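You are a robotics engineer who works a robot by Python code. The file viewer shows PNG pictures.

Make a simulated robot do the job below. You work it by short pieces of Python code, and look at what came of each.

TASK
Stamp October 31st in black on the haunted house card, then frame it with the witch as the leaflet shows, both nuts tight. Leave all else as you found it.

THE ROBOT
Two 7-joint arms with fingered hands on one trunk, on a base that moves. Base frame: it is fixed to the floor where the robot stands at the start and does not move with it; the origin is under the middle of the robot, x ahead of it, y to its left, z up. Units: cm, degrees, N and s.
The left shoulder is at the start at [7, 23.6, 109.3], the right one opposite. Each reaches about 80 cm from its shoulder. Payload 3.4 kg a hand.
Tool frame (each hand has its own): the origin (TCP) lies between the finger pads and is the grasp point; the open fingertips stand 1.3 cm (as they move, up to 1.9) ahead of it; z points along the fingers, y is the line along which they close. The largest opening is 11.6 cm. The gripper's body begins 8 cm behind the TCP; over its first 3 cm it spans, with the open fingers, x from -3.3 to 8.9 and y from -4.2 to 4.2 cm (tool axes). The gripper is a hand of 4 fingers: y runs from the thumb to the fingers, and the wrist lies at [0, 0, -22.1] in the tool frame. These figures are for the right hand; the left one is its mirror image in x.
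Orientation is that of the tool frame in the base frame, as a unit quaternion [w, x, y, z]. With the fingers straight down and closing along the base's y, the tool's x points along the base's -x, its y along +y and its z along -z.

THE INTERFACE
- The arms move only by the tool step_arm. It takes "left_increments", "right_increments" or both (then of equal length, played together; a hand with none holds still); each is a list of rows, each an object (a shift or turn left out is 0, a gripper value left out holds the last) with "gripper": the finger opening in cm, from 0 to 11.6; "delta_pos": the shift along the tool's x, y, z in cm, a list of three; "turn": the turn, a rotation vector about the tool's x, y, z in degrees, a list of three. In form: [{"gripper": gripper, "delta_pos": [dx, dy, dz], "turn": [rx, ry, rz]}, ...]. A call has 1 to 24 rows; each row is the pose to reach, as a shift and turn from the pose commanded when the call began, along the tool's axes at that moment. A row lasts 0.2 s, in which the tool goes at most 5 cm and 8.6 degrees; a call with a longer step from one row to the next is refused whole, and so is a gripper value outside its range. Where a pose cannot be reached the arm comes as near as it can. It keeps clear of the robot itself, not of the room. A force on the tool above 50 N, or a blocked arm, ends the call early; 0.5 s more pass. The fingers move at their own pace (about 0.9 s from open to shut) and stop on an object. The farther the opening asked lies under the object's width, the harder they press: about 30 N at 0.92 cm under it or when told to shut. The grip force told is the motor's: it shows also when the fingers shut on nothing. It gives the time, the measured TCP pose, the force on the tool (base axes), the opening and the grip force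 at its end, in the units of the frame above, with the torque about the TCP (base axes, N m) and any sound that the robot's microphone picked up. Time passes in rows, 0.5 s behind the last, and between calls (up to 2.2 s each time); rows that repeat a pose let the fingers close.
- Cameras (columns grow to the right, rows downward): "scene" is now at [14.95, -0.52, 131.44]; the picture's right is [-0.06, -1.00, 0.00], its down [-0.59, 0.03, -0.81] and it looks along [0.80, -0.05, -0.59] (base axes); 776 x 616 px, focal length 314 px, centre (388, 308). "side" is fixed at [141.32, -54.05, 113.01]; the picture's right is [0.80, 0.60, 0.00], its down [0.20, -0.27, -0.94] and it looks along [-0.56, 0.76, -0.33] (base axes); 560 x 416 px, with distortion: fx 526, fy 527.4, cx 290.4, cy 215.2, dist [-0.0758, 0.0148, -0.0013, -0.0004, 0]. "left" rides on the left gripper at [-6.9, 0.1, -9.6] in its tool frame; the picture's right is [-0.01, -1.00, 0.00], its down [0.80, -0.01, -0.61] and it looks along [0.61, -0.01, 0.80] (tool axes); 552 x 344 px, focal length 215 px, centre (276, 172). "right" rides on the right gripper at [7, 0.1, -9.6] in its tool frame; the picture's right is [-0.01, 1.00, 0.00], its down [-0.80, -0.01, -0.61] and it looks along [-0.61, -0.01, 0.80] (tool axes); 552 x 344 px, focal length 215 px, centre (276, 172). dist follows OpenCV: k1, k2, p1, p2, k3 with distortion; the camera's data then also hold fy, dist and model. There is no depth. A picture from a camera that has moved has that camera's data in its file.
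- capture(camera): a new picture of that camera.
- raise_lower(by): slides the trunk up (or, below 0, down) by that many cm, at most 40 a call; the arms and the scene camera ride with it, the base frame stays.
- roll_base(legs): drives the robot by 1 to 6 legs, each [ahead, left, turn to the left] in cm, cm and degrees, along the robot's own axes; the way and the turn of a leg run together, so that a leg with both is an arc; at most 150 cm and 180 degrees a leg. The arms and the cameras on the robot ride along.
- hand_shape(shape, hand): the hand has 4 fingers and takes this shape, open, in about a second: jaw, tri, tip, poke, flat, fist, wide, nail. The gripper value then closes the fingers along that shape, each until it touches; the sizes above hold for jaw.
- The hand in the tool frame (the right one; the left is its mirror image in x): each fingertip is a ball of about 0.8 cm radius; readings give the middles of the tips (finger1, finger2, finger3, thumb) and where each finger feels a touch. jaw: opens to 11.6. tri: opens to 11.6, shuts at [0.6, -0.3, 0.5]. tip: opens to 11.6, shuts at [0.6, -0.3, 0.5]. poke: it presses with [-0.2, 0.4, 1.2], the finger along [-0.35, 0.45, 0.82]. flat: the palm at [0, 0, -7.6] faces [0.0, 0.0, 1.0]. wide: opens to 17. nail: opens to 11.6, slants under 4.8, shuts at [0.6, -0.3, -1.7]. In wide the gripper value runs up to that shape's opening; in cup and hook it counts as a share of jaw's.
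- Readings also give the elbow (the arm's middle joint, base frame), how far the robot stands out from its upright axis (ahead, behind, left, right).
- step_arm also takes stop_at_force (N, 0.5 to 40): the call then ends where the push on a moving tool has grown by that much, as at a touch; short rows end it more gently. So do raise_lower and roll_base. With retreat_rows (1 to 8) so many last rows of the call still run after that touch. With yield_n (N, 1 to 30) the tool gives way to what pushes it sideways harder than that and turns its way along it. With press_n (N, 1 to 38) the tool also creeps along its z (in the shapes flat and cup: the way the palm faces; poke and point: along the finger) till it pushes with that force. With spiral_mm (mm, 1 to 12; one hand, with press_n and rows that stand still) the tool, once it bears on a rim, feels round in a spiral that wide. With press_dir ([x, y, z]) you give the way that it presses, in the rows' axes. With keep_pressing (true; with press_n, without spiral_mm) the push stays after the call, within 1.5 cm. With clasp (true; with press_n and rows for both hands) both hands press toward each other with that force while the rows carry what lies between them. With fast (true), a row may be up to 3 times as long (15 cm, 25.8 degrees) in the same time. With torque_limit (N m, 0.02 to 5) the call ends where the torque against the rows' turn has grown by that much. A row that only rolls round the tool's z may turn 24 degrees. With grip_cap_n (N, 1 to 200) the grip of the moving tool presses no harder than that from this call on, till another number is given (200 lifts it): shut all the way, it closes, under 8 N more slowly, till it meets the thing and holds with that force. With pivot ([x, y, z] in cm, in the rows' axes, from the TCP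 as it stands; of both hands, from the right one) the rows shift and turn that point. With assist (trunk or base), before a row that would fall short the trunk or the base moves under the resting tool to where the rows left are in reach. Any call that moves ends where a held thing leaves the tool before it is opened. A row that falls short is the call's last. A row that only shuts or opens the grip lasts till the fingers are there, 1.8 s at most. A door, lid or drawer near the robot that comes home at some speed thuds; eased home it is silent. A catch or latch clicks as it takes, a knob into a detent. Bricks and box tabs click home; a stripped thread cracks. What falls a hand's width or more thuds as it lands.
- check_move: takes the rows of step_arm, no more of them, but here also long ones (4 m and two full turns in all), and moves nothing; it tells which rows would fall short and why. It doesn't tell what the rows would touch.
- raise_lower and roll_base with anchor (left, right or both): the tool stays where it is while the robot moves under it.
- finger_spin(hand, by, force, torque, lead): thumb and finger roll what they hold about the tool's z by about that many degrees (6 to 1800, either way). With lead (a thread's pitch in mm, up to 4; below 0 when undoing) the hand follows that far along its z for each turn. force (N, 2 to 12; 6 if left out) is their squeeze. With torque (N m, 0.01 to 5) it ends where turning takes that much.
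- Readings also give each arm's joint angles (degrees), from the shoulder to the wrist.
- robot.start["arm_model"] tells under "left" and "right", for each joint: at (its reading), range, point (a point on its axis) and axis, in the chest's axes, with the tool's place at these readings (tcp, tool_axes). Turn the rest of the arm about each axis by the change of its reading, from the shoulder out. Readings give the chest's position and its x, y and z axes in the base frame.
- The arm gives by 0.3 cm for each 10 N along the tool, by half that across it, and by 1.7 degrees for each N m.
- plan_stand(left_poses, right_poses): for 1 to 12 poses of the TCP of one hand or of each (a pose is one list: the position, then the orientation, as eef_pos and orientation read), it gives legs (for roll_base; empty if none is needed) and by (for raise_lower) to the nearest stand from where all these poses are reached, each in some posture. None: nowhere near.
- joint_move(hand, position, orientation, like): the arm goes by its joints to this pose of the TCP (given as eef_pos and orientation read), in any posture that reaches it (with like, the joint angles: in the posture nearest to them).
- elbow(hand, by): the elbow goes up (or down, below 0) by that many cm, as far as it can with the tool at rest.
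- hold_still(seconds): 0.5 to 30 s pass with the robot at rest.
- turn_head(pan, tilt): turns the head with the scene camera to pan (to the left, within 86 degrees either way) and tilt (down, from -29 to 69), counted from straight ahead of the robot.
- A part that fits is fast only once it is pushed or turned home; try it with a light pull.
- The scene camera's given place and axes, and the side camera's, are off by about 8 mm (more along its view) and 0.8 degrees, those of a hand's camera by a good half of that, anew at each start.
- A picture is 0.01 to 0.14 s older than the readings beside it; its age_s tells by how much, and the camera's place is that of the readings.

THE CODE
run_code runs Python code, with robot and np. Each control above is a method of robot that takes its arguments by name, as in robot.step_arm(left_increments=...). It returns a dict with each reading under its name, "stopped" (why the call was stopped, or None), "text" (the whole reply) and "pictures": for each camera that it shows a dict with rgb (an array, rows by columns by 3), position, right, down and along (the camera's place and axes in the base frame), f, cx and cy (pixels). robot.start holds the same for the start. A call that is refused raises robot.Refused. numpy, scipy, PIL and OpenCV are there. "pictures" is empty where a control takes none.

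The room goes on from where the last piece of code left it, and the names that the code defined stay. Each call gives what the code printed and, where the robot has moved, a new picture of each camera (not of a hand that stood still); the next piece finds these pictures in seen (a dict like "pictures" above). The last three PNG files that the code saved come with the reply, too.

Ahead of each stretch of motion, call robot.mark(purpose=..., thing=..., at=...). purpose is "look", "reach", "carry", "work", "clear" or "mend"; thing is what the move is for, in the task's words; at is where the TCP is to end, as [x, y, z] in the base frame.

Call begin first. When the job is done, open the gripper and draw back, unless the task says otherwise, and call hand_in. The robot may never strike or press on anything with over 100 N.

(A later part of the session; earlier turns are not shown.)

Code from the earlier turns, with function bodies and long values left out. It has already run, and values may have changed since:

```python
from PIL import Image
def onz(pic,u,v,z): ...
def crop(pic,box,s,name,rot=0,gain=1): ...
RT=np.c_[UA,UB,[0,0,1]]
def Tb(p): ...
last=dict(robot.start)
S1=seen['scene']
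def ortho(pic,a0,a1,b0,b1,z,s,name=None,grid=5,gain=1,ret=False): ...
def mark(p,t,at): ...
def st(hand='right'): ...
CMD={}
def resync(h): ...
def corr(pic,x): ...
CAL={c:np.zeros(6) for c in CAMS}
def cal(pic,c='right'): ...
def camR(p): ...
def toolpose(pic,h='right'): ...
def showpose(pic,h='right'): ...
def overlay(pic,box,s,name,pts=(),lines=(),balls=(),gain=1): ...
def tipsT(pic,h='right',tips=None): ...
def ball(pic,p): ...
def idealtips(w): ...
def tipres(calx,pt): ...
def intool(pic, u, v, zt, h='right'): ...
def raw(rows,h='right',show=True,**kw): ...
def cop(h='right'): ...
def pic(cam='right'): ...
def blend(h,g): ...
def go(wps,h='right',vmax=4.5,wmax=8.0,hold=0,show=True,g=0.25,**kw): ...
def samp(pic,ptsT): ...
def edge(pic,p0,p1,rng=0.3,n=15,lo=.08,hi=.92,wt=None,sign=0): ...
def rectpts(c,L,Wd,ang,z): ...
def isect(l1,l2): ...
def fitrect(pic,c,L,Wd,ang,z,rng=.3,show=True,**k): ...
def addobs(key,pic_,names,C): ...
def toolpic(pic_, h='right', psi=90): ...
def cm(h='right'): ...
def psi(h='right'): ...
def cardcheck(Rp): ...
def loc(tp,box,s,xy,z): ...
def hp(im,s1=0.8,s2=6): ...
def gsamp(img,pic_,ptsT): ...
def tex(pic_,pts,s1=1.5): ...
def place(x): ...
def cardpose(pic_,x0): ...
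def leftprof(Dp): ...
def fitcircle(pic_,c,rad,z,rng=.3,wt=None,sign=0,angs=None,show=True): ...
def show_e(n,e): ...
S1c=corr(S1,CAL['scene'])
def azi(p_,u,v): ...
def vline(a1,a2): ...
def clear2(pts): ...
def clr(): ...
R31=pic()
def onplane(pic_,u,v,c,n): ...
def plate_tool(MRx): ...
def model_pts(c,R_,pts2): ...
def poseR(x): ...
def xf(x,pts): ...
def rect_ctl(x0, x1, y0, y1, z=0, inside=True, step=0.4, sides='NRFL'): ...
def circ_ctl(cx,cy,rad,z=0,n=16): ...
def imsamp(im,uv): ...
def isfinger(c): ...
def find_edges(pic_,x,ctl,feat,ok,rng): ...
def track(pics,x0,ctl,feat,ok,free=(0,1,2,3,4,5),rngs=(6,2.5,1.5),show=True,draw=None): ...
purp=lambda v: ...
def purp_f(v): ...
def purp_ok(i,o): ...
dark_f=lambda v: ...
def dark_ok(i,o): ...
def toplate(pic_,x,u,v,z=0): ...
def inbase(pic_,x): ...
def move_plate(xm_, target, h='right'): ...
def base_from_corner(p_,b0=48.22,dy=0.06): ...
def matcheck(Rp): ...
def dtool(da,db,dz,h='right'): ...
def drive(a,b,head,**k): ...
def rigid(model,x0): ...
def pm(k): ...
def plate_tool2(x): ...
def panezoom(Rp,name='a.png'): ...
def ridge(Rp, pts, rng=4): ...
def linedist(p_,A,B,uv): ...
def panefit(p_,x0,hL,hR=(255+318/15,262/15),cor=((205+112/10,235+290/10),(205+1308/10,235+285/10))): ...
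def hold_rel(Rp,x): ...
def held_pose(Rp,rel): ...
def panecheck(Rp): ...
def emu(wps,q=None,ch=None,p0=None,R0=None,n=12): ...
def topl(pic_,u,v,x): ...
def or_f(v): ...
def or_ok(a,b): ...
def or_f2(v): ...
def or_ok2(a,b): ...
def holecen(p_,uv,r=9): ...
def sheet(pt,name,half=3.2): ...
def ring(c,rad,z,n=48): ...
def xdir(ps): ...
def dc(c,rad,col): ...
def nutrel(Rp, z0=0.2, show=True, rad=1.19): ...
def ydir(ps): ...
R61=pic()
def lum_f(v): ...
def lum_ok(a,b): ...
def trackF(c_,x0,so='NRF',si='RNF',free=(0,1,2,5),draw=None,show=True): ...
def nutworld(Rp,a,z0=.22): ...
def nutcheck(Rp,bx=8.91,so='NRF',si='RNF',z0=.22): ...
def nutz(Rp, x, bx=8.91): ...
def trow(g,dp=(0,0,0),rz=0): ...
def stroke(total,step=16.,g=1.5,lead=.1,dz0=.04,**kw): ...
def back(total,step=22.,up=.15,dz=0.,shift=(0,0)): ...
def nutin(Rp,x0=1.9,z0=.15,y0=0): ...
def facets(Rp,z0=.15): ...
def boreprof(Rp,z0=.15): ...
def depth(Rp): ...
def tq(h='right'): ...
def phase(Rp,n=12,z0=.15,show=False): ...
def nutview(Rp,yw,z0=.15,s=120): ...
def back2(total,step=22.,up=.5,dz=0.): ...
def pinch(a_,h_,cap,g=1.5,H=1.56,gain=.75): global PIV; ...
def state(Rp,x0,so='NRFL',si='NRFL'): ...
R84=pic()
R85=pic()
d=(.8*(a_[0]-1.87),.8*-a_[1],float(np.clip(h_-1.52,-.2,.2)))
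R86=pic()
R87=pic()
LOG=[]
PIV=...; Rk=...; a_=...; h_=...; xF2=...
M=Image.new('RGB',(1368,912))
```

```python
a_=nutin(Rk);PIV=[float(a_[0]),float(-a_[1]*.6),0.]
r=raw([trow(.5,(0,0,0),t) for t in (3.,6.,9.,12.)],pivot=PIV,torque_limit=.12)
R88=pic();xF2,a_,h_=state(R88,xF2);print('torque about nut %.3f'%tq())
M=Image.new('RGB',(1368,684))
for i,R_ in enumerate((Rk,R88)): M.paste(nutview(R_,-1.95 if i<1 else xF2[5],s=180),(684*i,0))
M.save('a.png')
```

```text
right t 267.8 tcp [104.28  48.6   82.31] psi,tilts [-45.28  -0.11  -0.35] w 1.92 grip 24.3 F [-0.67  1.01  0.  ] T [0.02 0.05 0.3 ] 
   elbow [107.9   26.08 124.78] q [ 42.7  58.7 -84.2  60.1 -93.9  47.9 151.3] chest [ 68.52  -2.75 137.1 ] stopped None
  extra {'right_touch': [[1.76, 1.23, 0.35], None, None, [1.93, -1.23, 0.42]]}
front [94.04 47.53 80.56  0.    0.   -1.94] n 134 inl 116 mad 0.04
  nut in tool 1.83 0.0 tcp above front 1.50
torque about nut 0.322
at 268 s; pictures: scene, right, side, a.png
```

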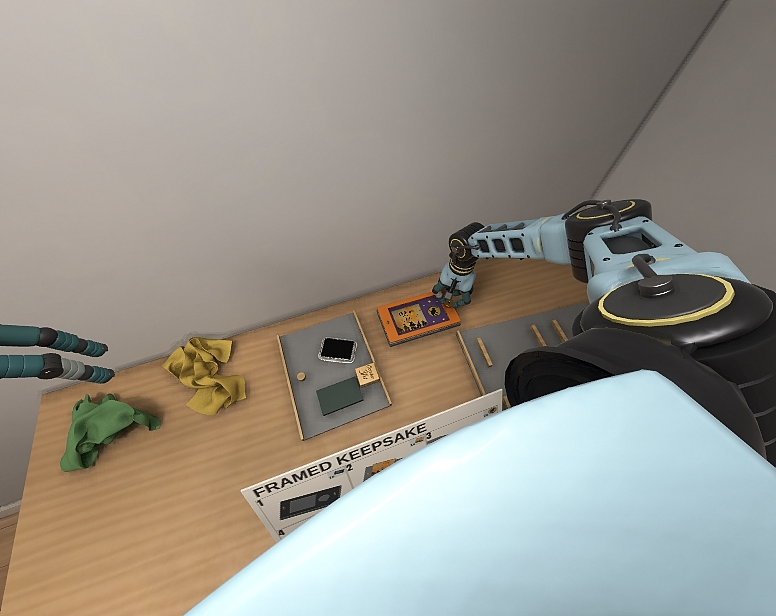

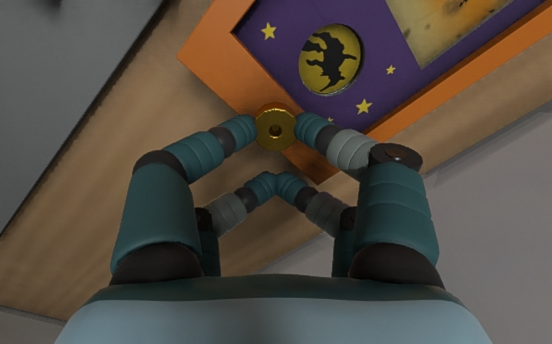

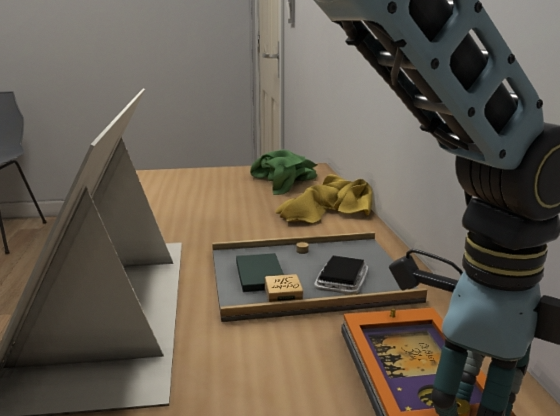

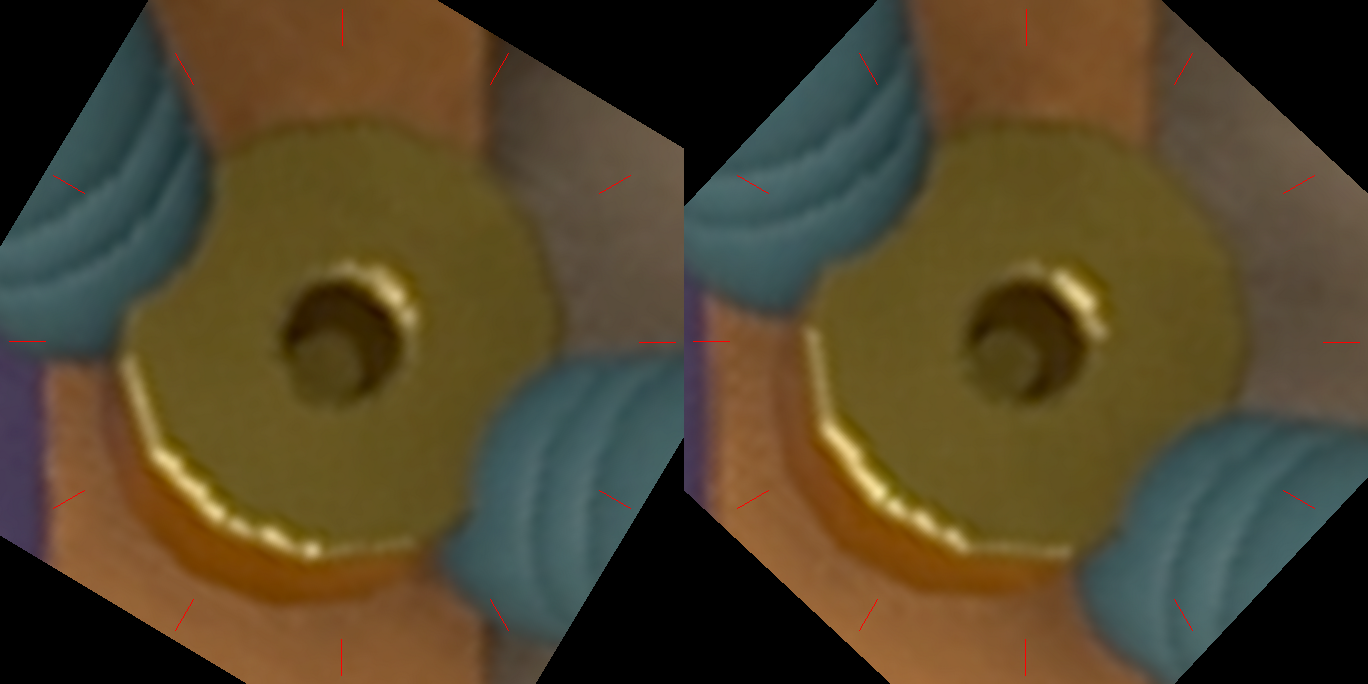

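```python
print(r['text']);print(list(robot.start.keys()));print([k for k in last if k not in robot.start]);print({k:v for k,v in last.items() if 'sound' in k or 'hear' in k or 'mic' in k})
```

```text
time: 267.8
left_eef_pos: [72.05, 17.28, 122.79]
left_orientation: [-0.001, -0.511, 0.859, -0.001]
left_wrist_force: [-0.9, 0.6, 0.8]
left_torque: [-0.02, 0.0, -0.02]
left_width: 11.58
left_finger_force: 0.1
left_shape: jaw
left_fingertips: [[-1.81, 6.64, 0.49], [1.93, 6.57, 0.53], [1.93, -6.64, 0.56], [-1.96, -6.59, 0.45]]
left_joint angles: [71.3, 51.8, -53.6, 118.5, -90.2, 114.2, -27.0]
left_elbow: [44.48, 14.79, 132.65]
right_eef_pos: [131.91, -14.77, 82.31]
right_orientation: [-0.003, -0.015, 1.0, -0.001]
right_wrist_force: [0.2, 1.2, 0.0]
right_torque: [0.05, 0.02, 0.3]
right_width: 1.92
right_finger_force: 24.3
right_shape: tip
right_fingertips: [[1.93, 1.59, 0.39], [-1.92, 0.5, 0.02], [-1.88, -0.49, 0.01], [1.86, -1.6, 0.36]]
right_touch: [[1.76, 1.23, 0.35], -, -, [1.93, -1.23, 0.42]]
right_joint angles: [42.7, 58.7, -84.2, 60.1, -93.9, 47.9, 151.3]
right_elbow: [119.2, -33.72, 124.78]
right joints allow a turn about the tool's z of: [20.0, -320.0]
trunk travel left (down, up): [-87.6, 6.4]
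robot x, y, heading: [70.54, -28.11, 61.6]
stands out: [50.3, 26.3, 51.0, 53.1]
chest position: [70.74, -27.94, 137.1]
chest axes: [[0.4766, 0.8791, -0.0026], [-0.8791, 0.4766, 0.0006], [0.0017, 0.002, 1.0]]
head pan, tilt: [-35.0, 58.1]
['stopped', 'text', 'time', 'left_eef_pos', 'left_orientation', 'left_wrist_force', 'left_torque', 'left_width', 'left_finger_force', 'left_shape', 'left_fingertips', 'left_joint angles', 'left_elbow', 'right_eef_pos', 'right_orientation', 'right_wrist_force', 'right_torque', 'right_width', 'right_finger_force', 'right_shape', 'right_fingertips', 'right_joint angles', 'right_elbow', 'trunk travel left (down, up)', 'robot x, y, heading', 'stands out', 'chest position', 'chest axes', 'head pan, tilt', 'pictures', 'arm_model']
['cut short', "right joints allow a turn about the tool's z of", 'right_touch', 'left_mean force', 'right_mean force', 'stopped in row 3 (right hand)', 'stopped in row 5 (right hand)', 'stopped in row 9 (right hand)', 'stopped in row 7 (right hand)', 'stopped in row 6 (right hand)', 'fingers rolled', 'strokes', 'stopped in row 11 (right hand)']
{}
at 268 s; pictures: none, as the robot has not moved
```

```python
chp=np.array(last['chest position']);chR=np.array(last['chest axes']).T
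tN2=np.array([146.1,18.7,80.25])-1.9*xdir(84)
BL=xf(xF2,[-8.92,0,0]);print(BL)
for da,dz in((5,0),(8,0),(8,-3),(10,0),(12,0)):
    print('da',da,'dz',dz)
    ch=(chp+RT@np.array([da,0,dz]),chR)
    q=emu([((104+da,47,88+dz),-30),((125,33,87),40),(tN2+[0,0,4],84),(tN2,84),(tN2+[0,0,4],84),((120,36,86),150),(BL+[2,0,3],255),(BL+[-1.3,1.3,1.5],45)],ch=ch,n=10)
```

```text
[85.13 47.83 80.56]
da 5 dz 0
  -> [109.  47.  88.] err 0.0 elbow [116.55  24.34 129.09] min shelf 23.3 leaflet 29 [ 46.  70. -85.  79. -99.  52. 145.]
  -> [125.  33.  87.] err 0.0 elbow [120.99  17.51 135.09] min shelf 17.6 leaflet 33 [ 33.  91. -94.  82. -73.  30.  45.]
  -> [144.21  18.9   84.25] err 0.5 elbow [117.73  13.95 122.66] min shelf 15.1 leaflet 28 [ -7.  64. -88.  11.   6.  52. -74.]
  -> [144.21  18.9   80.25] err 1.8 elbow [116.71  13.77 121.1 ] min shelf 15.1 leaflet 27 [ -15.   52.   27.   11. -108.   52.  -67.]
  -> [144.21  18.9   84.25] err 0.5 elbow [117.73  13.96 122.65] min shelf 15.2 leaflet 28 [ -16.   55.   37.   11. -115.   59.  -68.]
  -> [120.  36.  86.] err 0.0 elbow [116.39   8.25 120.22] min shelf 7.4 leaflet 25 [ -31.   47.   18.   85. -126.   70.  -63.]
  -> [87.13 47.83 83.56] err 0.0 elbow [103.06  23.52 114.85] min shelf 11.0 leaflet 14 [  22.   29.  -38.   72. -144.   77. -128.]
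  -> [83.83 49.13 82.06] err 2.1 elbow [101.18  34.97 128.51] min shelf 27.8 leaflet 22 [  75.   31. -147.   78. -164.   11. -172.]
da 8 dz 0
  -> [112.  47.  88.] err 0.0 elbow [119.55  24.34 129.09] min shelf 21.6 leaflet 31 [ 46.  70. -85.  79. -99.  52. 145.]
  -> [125.  33.  87.] err 0.0 elbow [124.04  17.42 135.33] min shelf 16.6 leaflet 34 [ 34.  92. -94.  88. -84.  30.  57.]
  -> [144.21  18.9   84.25] err 0.0 elbow [122.81  16.17 127.92] min shelf 16.0 leaflet 32 [   5.   76. -107.   38.   17.   40.  -79.]
  -> [144.21  18.9   80.25] err 0.4 elbow [119.41  13.97 120.75] min shelf 14.8 leaflet 28 [ -4.  59. -92.  11.   8.  47. -74.]
  -> [144.21  18.9   84.25] err 0.7 elbow [119.19  13.65 120.38] min shelf 14.6 leaflet 28 [ -5.  58. -90.   2.   7.  58. -73.]
  -> [120.  36.  86.] err 6.3 elbow [111.3   25.45 119.14] min shelf 15.4 leaflet 23 [  40.   42. -145.    2.    4.   72. -100.]
  -> [87.13 47.83 83.56] err 3.7 elbow [ 90.84  29.55 119.39] min shelf 24.9 leaflet 19 [  55.   -0. -147.    2.  -34.   64. -149.]
  -> [83.83 49.13 82.06] err 2.0 elbow [102.17  35.43 128.58] min shelf 25.3 leaflet 22 [  76.   26. -147.   79. -159.   15. -172.]
da 8 dz -3
  -> [112.  47.  85.] err 0.0 elbow [119.55  24.34 126.09] min shelf 21.6 leaflet 29 [ 46.  70. -85.  79. -99.  52. 145.]
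  -> [125.  33.  87.] err 0.0 elbow [124.46  16.03 134.46] min shelf 15.6 leaflet 31 [ 37.  97. -94.  94. -85.  33.  58.]
  -> [144.21  18.9   84.25] err 0.0 elbow [123.6   17.28 128.78] min shelf 14.7 leaflet 30 [  32.   84. -135.   49.   22.   38.  -82.]
  -> [144.21  18.9   80.25] err 0.0 elbow [121.69  17.06 122.85] min shelf 16.7 leaflet 29 [  16.   70. -133.   32.   37.   43.  -84.]
  -> [144.21  18.9   84.25] err 0.0 elbow [123.61  17.25 128.79] min shelf 16.6 leaflet 30 [  31.   84. -134.   49.   21.   38.  -82.]
  -> [120.  36.  86.] err 0.0 elbow [123.91  17.83 132.3 ] min shelf 15.2 leaflet 31 [ 40.  91. -92.  95. -95.  38. -39.]
  -> [87.13 47.83 83.56] err 0.0 elbow [107.82  31.81 121.31] min shelf 17.6 leaflet 23 [  56.   40.  -93.   77. -112.   61. -107.]
  -> [83.83 49.13 82.06] err 2.3 elbow [103.03  35.86 127.66] min shelf 25.3 leaflet 21 [  81.   29. -147.   86. -158.   20. -172.]
da 10 dz 0
  -> [114.  47.  88.] err 0.0 elbow [121.55  24.34 129.09] min shelf 20.5 leaflet 32 [ 46.  70. -85.  79. -99.  52. 145.]
  -> [125.  33.  87.] err 0.0 elbow [126.03  17.45 135.34] min shelf 16.1 leaflet 34 [ 34.  92. -94.  92. -90.  30.  64.]
  -> [144.21  18.9   84.25] err 0.0 elbow [125.37  16.82 130.26] min shelf 15.5 leaflet 34 [  13.   81. -113.   49.   17.   33.  -80.]
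  -> [144.21  18.9   80.25] err 0.0 elbow [123.19  16.05 124.28] min shelf 15.7 leaflet 31 [   6.   68. -112.   30.   23.   39.  -79.]
  -> [144.21  18.9   84.25] err 0.0 elbow [125.38  16.8  130.26] min shelf 15.8 leaflet 34 [  13.   81. -113.   49.   17.   33.  -80.]
  -> [120.  36.  86.] err 0.0 elbow [125.18  19.21 133.04] min shelf 15.7 leaflet 31 [  35.   86.  -90.   93. -100.   36.  -34.]
  -> [87.13 47.83 83.56] err 0.0 elbow [106.87  31.9  122.59] min shelf 17.9 leaflet 24 [  54.   33.  -94.   68. -112.   58. -108.]
  -> [83.83 49.13 82.06] err 2.1 elbow [102.74  35.65 128.62] min shelf 23.5 leaflet 22 [  76.   23. -147.   79. -156.   17. -172.]
da 12 dz 0
  -> [116.  47.  88.] err 0.0 elbow [123.55  24.34 129.09] min shelf 19.4 leaflet 33 [ 46.  70. -85.  79. -99.  52. 145.]
  -> [125.  33.  87.] err 0.0 elbow [127.99  17.54 135.25] min shelf 15.6 leaflet 34 [ 35.  92. -94.  95. -96.  31.  71.]
  -> [144.21  18.9   84.25] err 0.0 elbow [127.71  16.99 131.95] min shelf 14.8 leaflet 34 [  22.   85. -119.   58.   15.   28.  -80.]
  -> [144.21  18.9   80.25] err 0.0 elbow [126.08  17.24 126.83] min shelf 15.4 leaflet 33 [  14.   73. -118.   44.   24.   32.  -82.]
  -> [144.21  18.9   84.25] err 0.0 elbow [127.72  16.98 131.95] min shelf 15.3 leaflet 34 [  22.   85. -118.   58.   15.   28.  -80.]
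  -> [120.  36.  86.] err 0.0 elbow [127.02  19.52 132.8 ] min shelf 15.0 leaflet 31 [  38.   85.  -93.   95. -104.   37.  -28.]
  -> [87.13 47.83 83.56] err 0.0 elbow [107.22  32.39 122.62] min shelf 17.4 leaflet 24 [  56.   30.  -96.   66. -111.   58. -106.]
  -> [83.83 49.13 82.06] err 2.2 elbow [103.3   35.78 128.65] min shelf 21.7 leaflet 22 [  77.   20. -147.   78. -153.   18. -172.]
at 268 s; pictures: none, as the robot has not moved
```

```python
resync('right');CMD['right'][2]=.5
p0=cm()
mark('clear','brass nut 1',(106,46,86))
r=raw([trow(3.4,(0,0,-.05))],grip_cap_n=200,show=False)
resync('right');CMD['right'][2]=3.4;p0=cm()
mark('reach','brass nut 2',tN2)
r=go([(p0+[0,0,1.8],-45,3.6,1.8),(p0+[1.5,-1.5,4.5],-30,3.8),((122,29,87.5),60,4.0)],wmax=8.3)
print(clr())
r=drive(79.7,-3,61.5);CMD['right'][2]=4.0
st();print(clr())
```

```text
right t 272.5 tcp [121.81  29.16  87.21] psi,tilts [60.09  0.2   0.28] w 3.88 grip 0.1 F [0.16 0.42 1.2 ] T [-0.04  0.01  0.  ] 
   elbow [116.3   16.35 136.87] q [ 27.1  95.5 -95.4  84.5 -64.2  24.2  16.1] chest [ 68.59  -2.81 136.95] stopped None
leaflet 29.2 shelf 17.8
base [79.7  -2.66  0.  ] 14.399999999999999 None None
right t 274.5 tcp [133.02  29.    87.41] psi,tilts [59.99  0.09 -0.07] w 3.88 grip 0.0 F [ 0.27 -0.43  0.3 ] T [ 0.03 -0.02  0.03] 
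   elbow [127.35  16.35 136.45] q [ 26.9  95.5 -95.3  84.7 -65.2  24.1  17. ] chest [ 79.57  -2.82 137.04] stopped None
leaflet 34.2 shelf 15.0
at 275 s; pictures: scene, right, left, side
```

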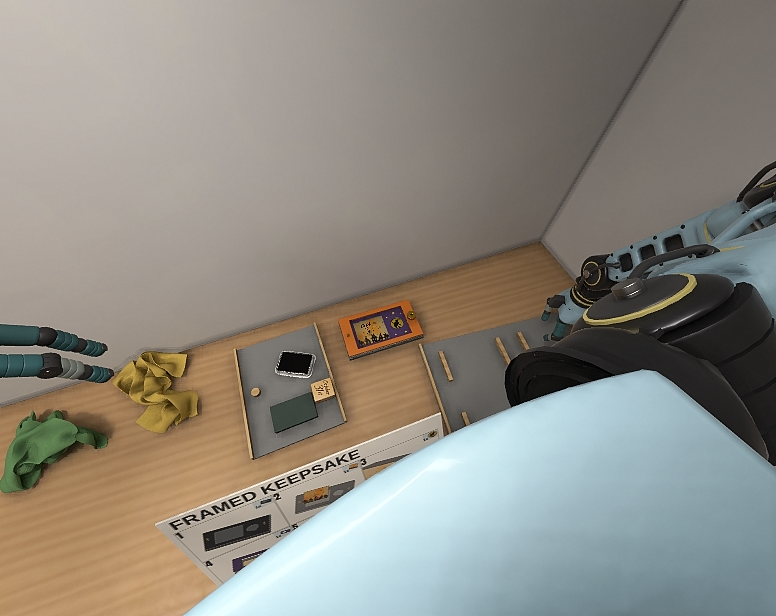

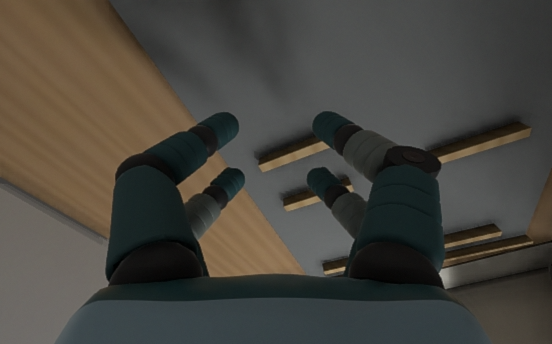

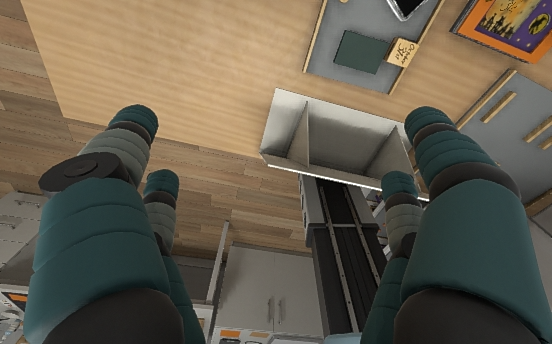

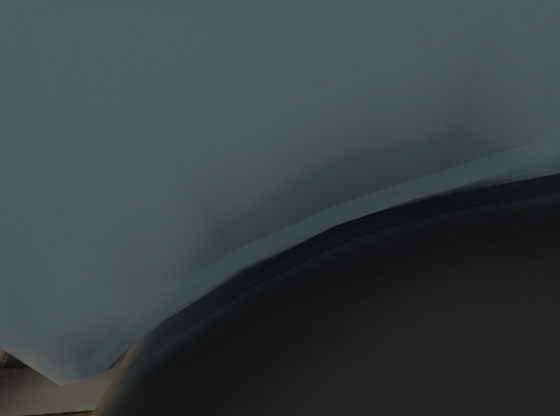

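```python
Vn=pic('scene')
try: cv_=corr(Vn,CAL['scene'])
except Exception as e: cv_=Vn;print(e)
print([Tb(onz(cv_,u,v,78.3)).round(1) for u,v in((541,241),(577,279))])
q=emu([((141,21,86),80),(tN2+[0,0,3.2],84),(tN2,84)])
```

```text
[array([155.6,  60.4,  78.3]), array([156.7,  43.2,  78.3])]
  -> [141.  21.  86.] err 0.0 elbow [127.41  16.11 134.98] min shelf 14.8 leaflet 34 [  31.   92. -118.   69.   -9.   23.  -59.]
  -> [144.21  18.9   83.45] err 0.0 elbow [126.31  17.12 130.2 ] min shelf 15.0 leaflet 34 [  20.   81. -120.   52.   19.   31.  -81.]
  -> [144.21  18.9   80.25] err 0.0 elbow [124.75  16.91 125.76] min shelf 15.7 leaflet 33 [  13.   71. -119.   39.   26.   35.  -82.]
at 275 s; pictures: none, as the robot has not moved
```

```python
crop(R88,(0,260,120,344),8,'a.png',gain=1.5)
ortho(S1c if 'rgb' in S1c else S1,135,165,0,62,78.3,16,'b.png',grid=5,gain=1.3)
ortho(cal(R31),135,165,0,40,78.3,25,'c.png',grid=5,gain=1.4)
for u,v in((2,303),(30,309),(58,315)): print(Tb(onz(cal(R88),u,v,78.3)).round(1))
```

```text
[152.9  38.9  78.3]
[152.6  42.3  78.3]
[152.1  46.   78.3]
at 275 s; pictures: a.png, b.png, c.png
```

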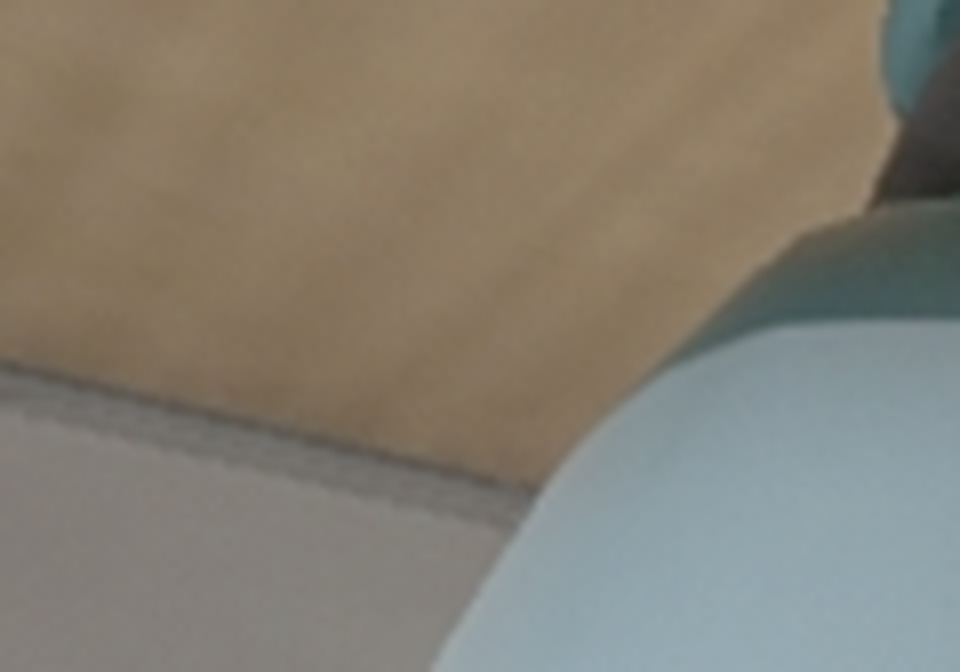

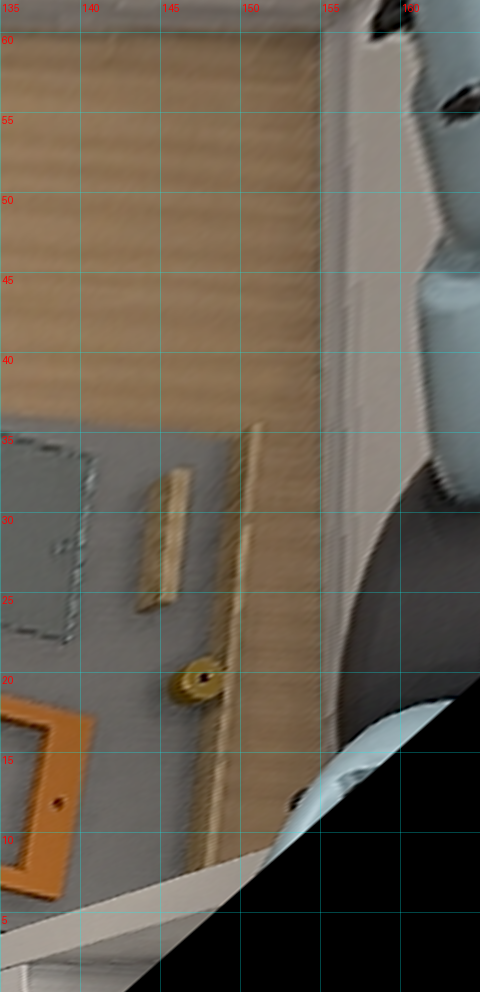

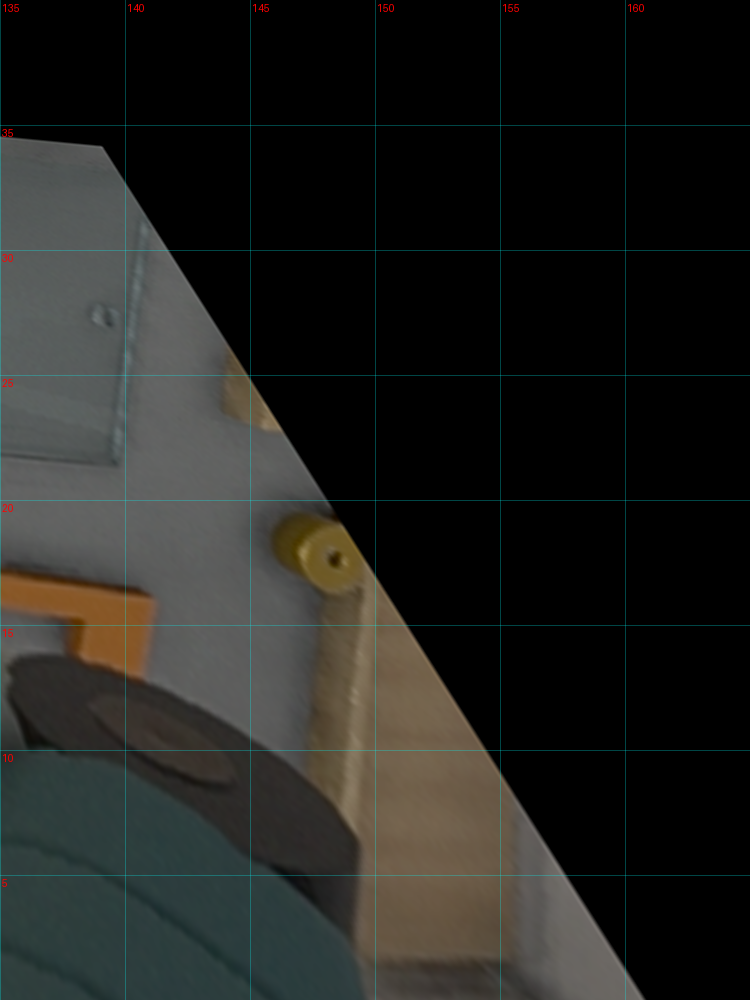

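```python
r=go([((139,23,86.3),77,3.8),((142.3,19.6,84),84,3.6,2.2)],vmax=3.5)
print(clr())
R89=pic();c89=cal(R89);showpose(R89)
xn=fitcircle(c89,(146.2,18.7),1.2,80.15,rng=.6);xn=fitcircle(c89,xn[:2],1.2,80.15,rng=.25);xh=fitcircle(c89,xn[:2],.36,80.15,rng=.2)
ortho(c89,139,151,13,25,80.15,90,'a.png',grid=1,gain=1.5)
```

```text
right t 276.2 tcp [142.46  19.51  83.9 ] psi,tilts [83.71 -0.01  0.26] w 3.58 grip 0.0 F [0.5  0.05 0.  ] T [0.   0.01 0.  ] 
   elbow [126.84  16.9  131.92] q [  22.7   85.2 -117.7   59.8   11.4   26.4  -77.3] chest [ 79.81  -2.92 136.98] stopped None
leaflet 34.1 shelf 15.3
pic pose [142.54  19.36  83.82] [83.93 -0.05  0.2 ]
circle [145.989, 18.746, 1.176] inl 45 / 60
circle [145.981, 18.745, 1.167] inl 57 / 60
circle [145.972, 18.744, 0.367] inl 57 / 60
at 276 s; pictures: scene, right, side, a.png
```

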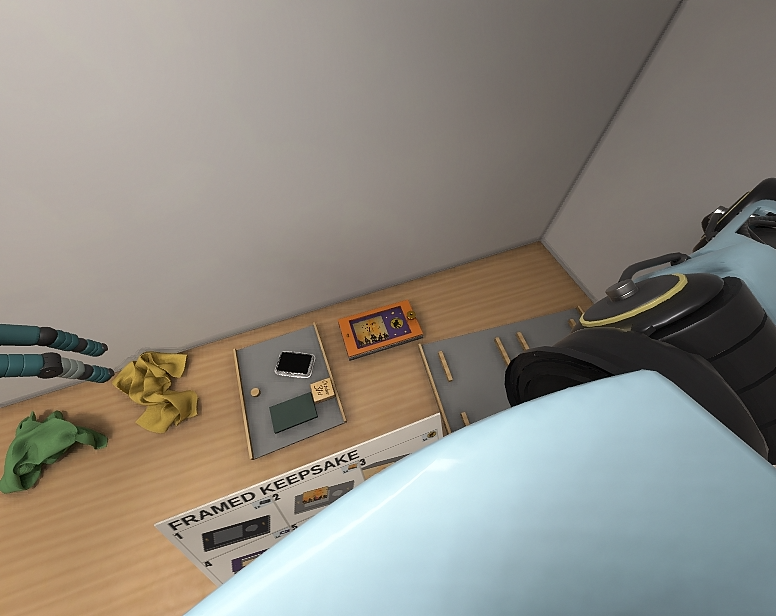

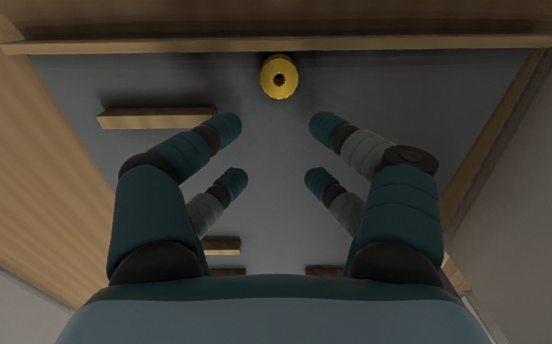

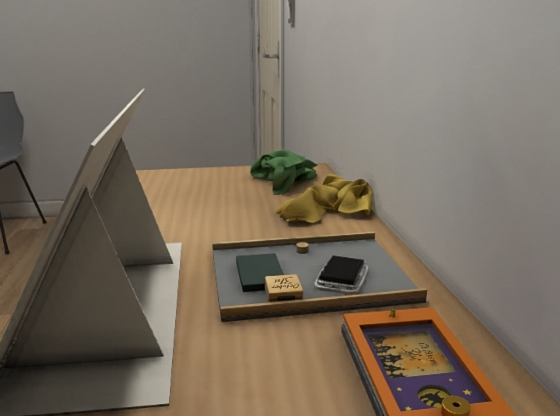

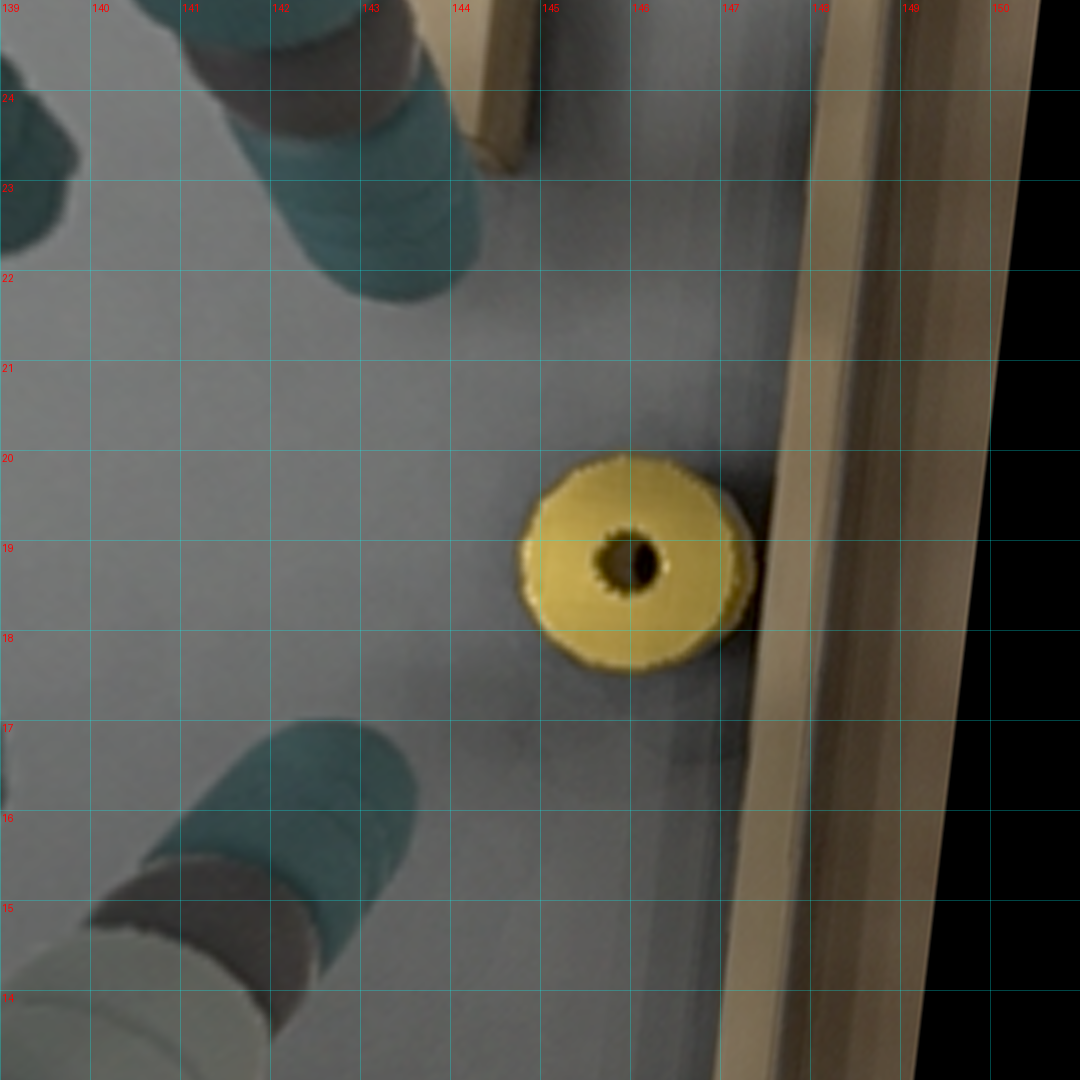

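```python
off=cm()-Tb(toolpose(R89)[0]);print(off)
tg=np.array([145.94,18.75,80.3])-1.88*xdir(84)+off*.5
r=go([(tg+[0,0,1.7],84,3.4,.7),(tg,84,3.4,.45)],stop_at_force=2.5)
print(clr())
R90=pic();showpose(R90);a_=nutin(R90,z0=.2);print(a_)
tp=toolpic(R90);b_=fitcircle(tp,a_[:2],1.19,-.2,rng=.2,angs=np.r_[100:261:4])
overlay(tp,(196,70,356,200),8,'a.png',lines=[ring((1.9,0),1.2,-.2)],gain=1.3)
```

```text
[-0.2   0.21  0.15]
right t 278.6 tcp [144.02  19.2   80.19] psi,tilts [84.23  0.06 -0.15] w 3.39 grip 0.1 F [ 0.42 -0.16 -0.7 ] T [-0.01  0.01  0.04] 
   elbow [124.99  17.07 126.22] q [  12.6   72.3 -116.3   40.7   22.8   33.6  -81.1] chest [ 79.81  -2.91 136.98] stopped None
leaflet 32.8 shelf 15.7
pic pose [144.01  19.14  80.3 ] [84.39  0.15 -0.1 ]
[ 1.93 -0.07  0.38]
circle [1.921, -0.07, 1.17] inl 41 / 41
at 279 s; pictures: scene, right, side, a.png
```

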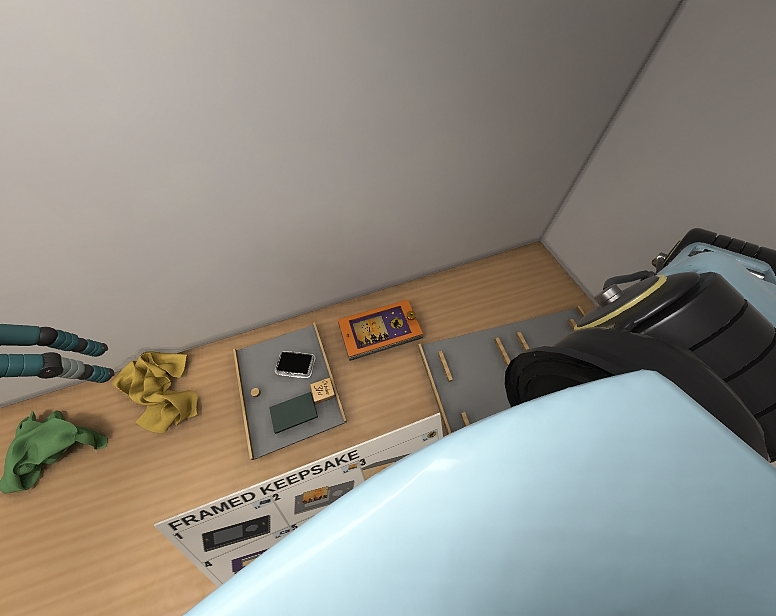

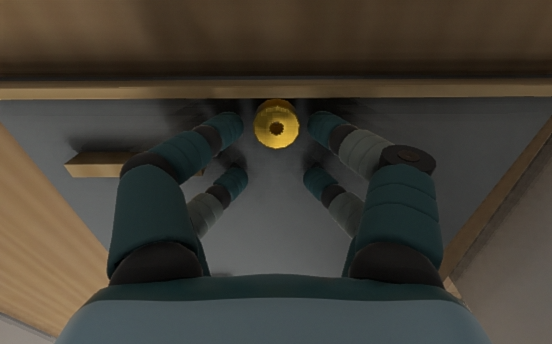

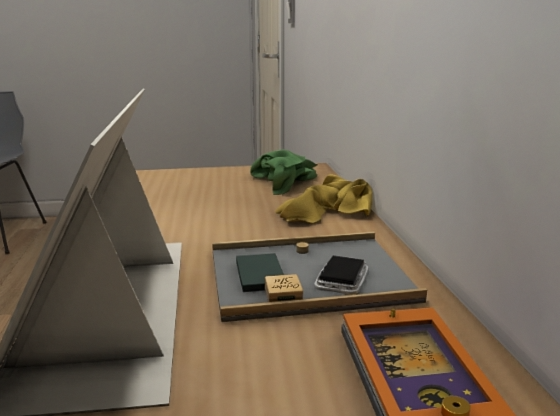

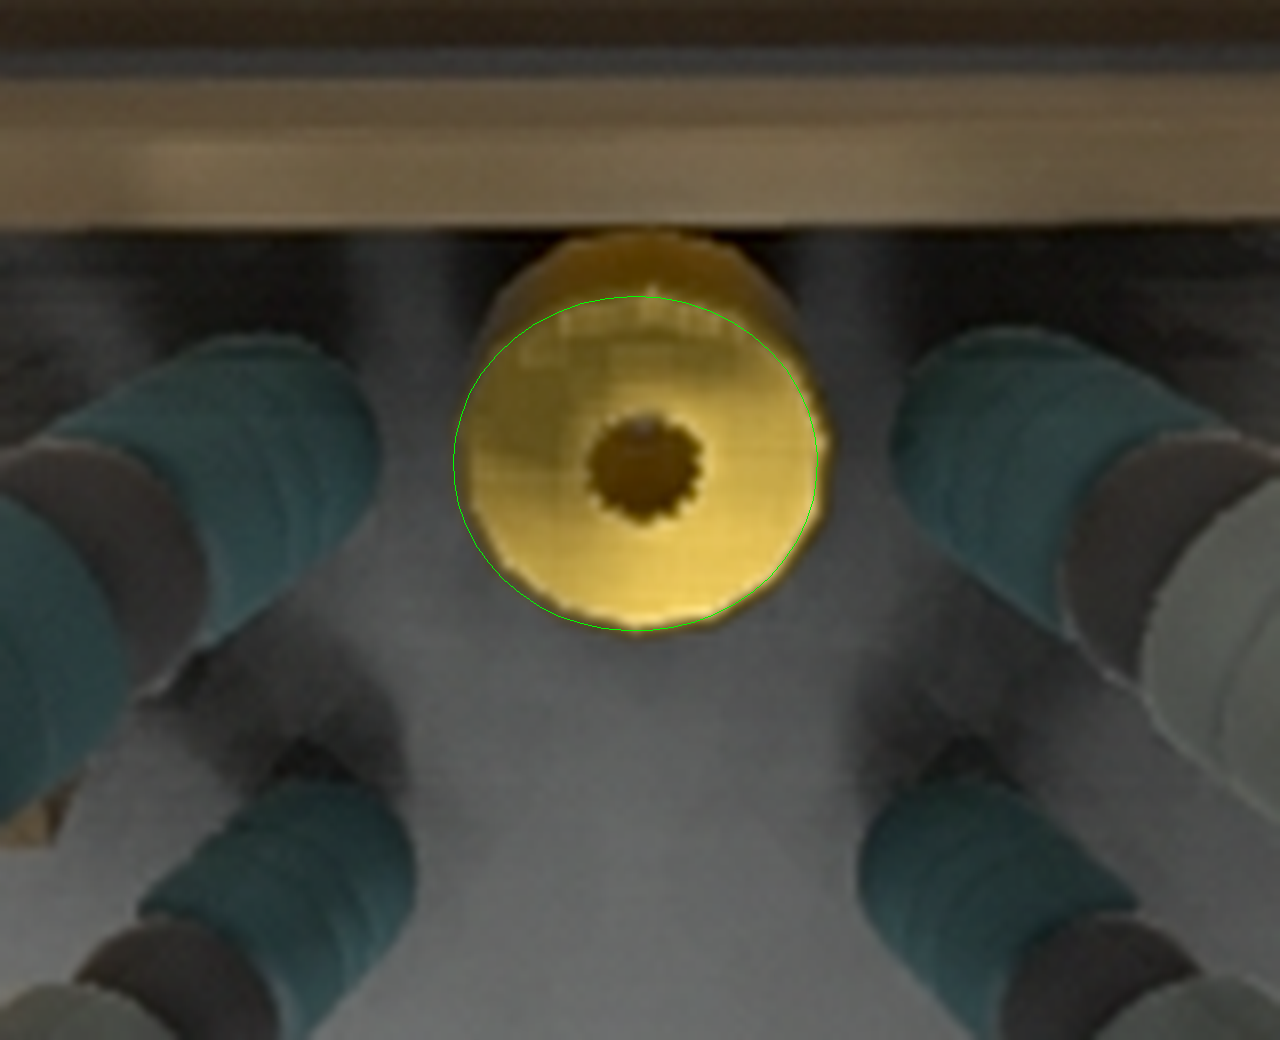

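```python
t0=cm()+[0,-.04,-.04]
r=go([(t0,84,2.7,.2),(t0+[0,0,1e-3],84,1.5,1e-3)],hold=2,grip_cap_n=10,g=0)
R91=pic();a_=nutin(R91,z0=.22);print(a_)
assert r.get('right_touch') and r['right_touch'][0] and r['right_touch'][3] and abs(a_[0]-1.9)<.25
ps=298;BL=xf(xF2,[-8.92,0,0]);BL[2]=81.7
tB=BL-1.88*xdir(ps)+[0,0,2.75]
mark('carry','brass nut 2',tB-[0,0,1.8])
p0=cm()
r=go([(p0+[0,0,.9],84,1.5,.9),(p0+[-.5,0,3],84,1.5,1.8),(p0+[-4,2.5,5.2],101,1.5,3)],wmax=8.3)
R92=pic();a_=nutin(R92,z0=.22);print(a_,clr())
q=emu([((128,29,86.5),140),((110,39,86.5),200),((93,45.5,86),265),(tB,ps)])
```

```text
right t 280.6 tcp [143.98  19.    80.34] psi,tilts [84.23  0.06 -0.15] w 1.73 grip 8.0 F [-0.63  0.09 -0.8 ] T [ 0.02  0.03 -0.04] 
   elbow [124.99  17.19 126.34] q [  12.4   72.3 -116.2   40.8   22.9   33.5  -81.2] chest [ 79.82  -2.91 136.98] stopped None
  extra {'right_mean force': [-0.07, 0.01, 0.03], 'right_touch': [[1.79, 1.09, 0.44], None, None, [1.91, -1.18, 0.41]]}
[1.88 0.01 0.38]
right t 282.4 tcp [140.01  21.56  85.39] psi,tilts [100.95   0.17   0.19] w 1.68 grip 5.8 F [-0.27  0.29 -1.  ] T [-0.01  0.01  0.01] 
   elbow [127.22  16.32 135.  ] q [  27.5   91.6 -113.4   70.3  -11.5   21.6  -76.3] chest [ 79.84  -2.9  136.98] stopped None
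  extra {'right_touch': [[1.78, 1.07, 0.5], None, None, [1.95, -1.22, 0.51]]}
[1.9  0.02 0.39] leaflet 34.2 shelf 14.9
  -> [128.   29.   86.5] err 0.0 elbow [127.64  16.45 136.41] min shelf 14.7 leaflet 34 [ 26.  95. -92.  94. -88.  24. -38.]
  -> [110.   39.   86.5] err 0.0 elbow [124.38  21.9  129.37] min shelf 15.2 leaflet 26 [  38.   75.  -84.   99. -114.   49.  -63.]
  -> [93.  45.5 86. ] err 0.0 elbow [113.99  29.74 123.63] min shelf 18.8 leaflet 24 [  51.   46.  -88.   84. -117.   62. -116.]
  -> [86.79 48.72 84.45] err 0.0 elbow [106.86  31.99 122.28] min shelf 22.2 leaflet 24 [  54.   30.  -91.   66. -112.   61. -152.]
at 282 s; pictures: scene, right, side
```

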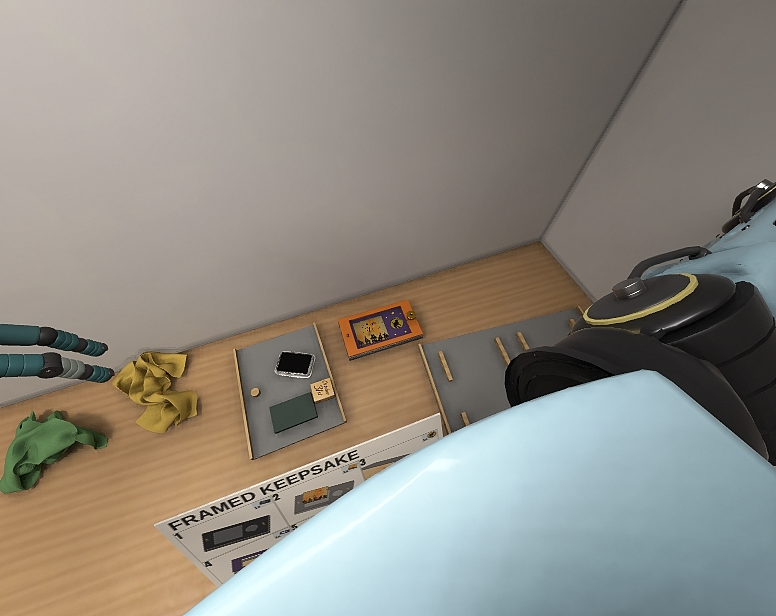

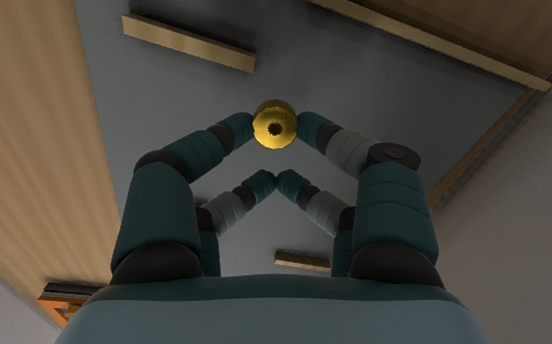

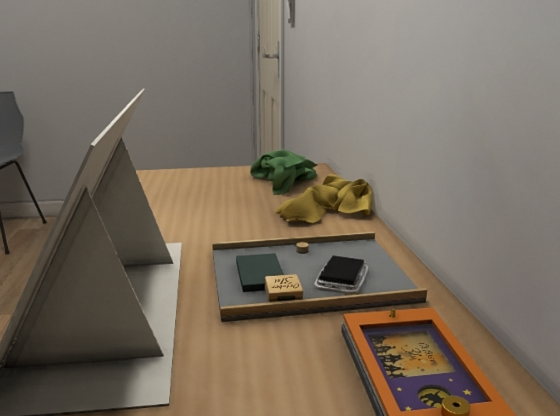

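```python
print(last['right_fingertips'])
ims=[]
for R_ in(R61,R90,R91,R92):
    a=nutin(R_,z0=.22);tp=toolpic(R_);b_=fitcircle(tp,a[:2],1.19,-.22,rng=.2,angs=np.r_[125:236:3]);print(a)
    crop(R_,(236,88,316,168),8,'t.png',gain=1.3);ims.append(Image.open('t.png').copy())
M=Image.new('RGB',(1280,1280));[M.paste(im,(640*(i%2),640*(i//2))) for i,im in enumerate(ims)];M.save('t.png')
```

```text
[[1.86, 1.72, 0.53], [-1.86, 0.69, 0.2], [-1.9, -0.72, 0.07], [1.97, -1.77, 0.39]]
circle [1.848, 0.039, 1.264] inl 37 / 37
[1.82 0.06 0.35]
circle [1.91, -0.078, 1.171] inl 37 / 37
[ 1.93 -0.07  0.38]
circle [1.855, 0.008, 1.182] inl 37 / 37
[1.88 0.01 0.38]
circle [1.866, 0.019, 1.152] inl 37 / 37
[1.9  0.02 0.39]
at 282 s; pictures: t.png
```

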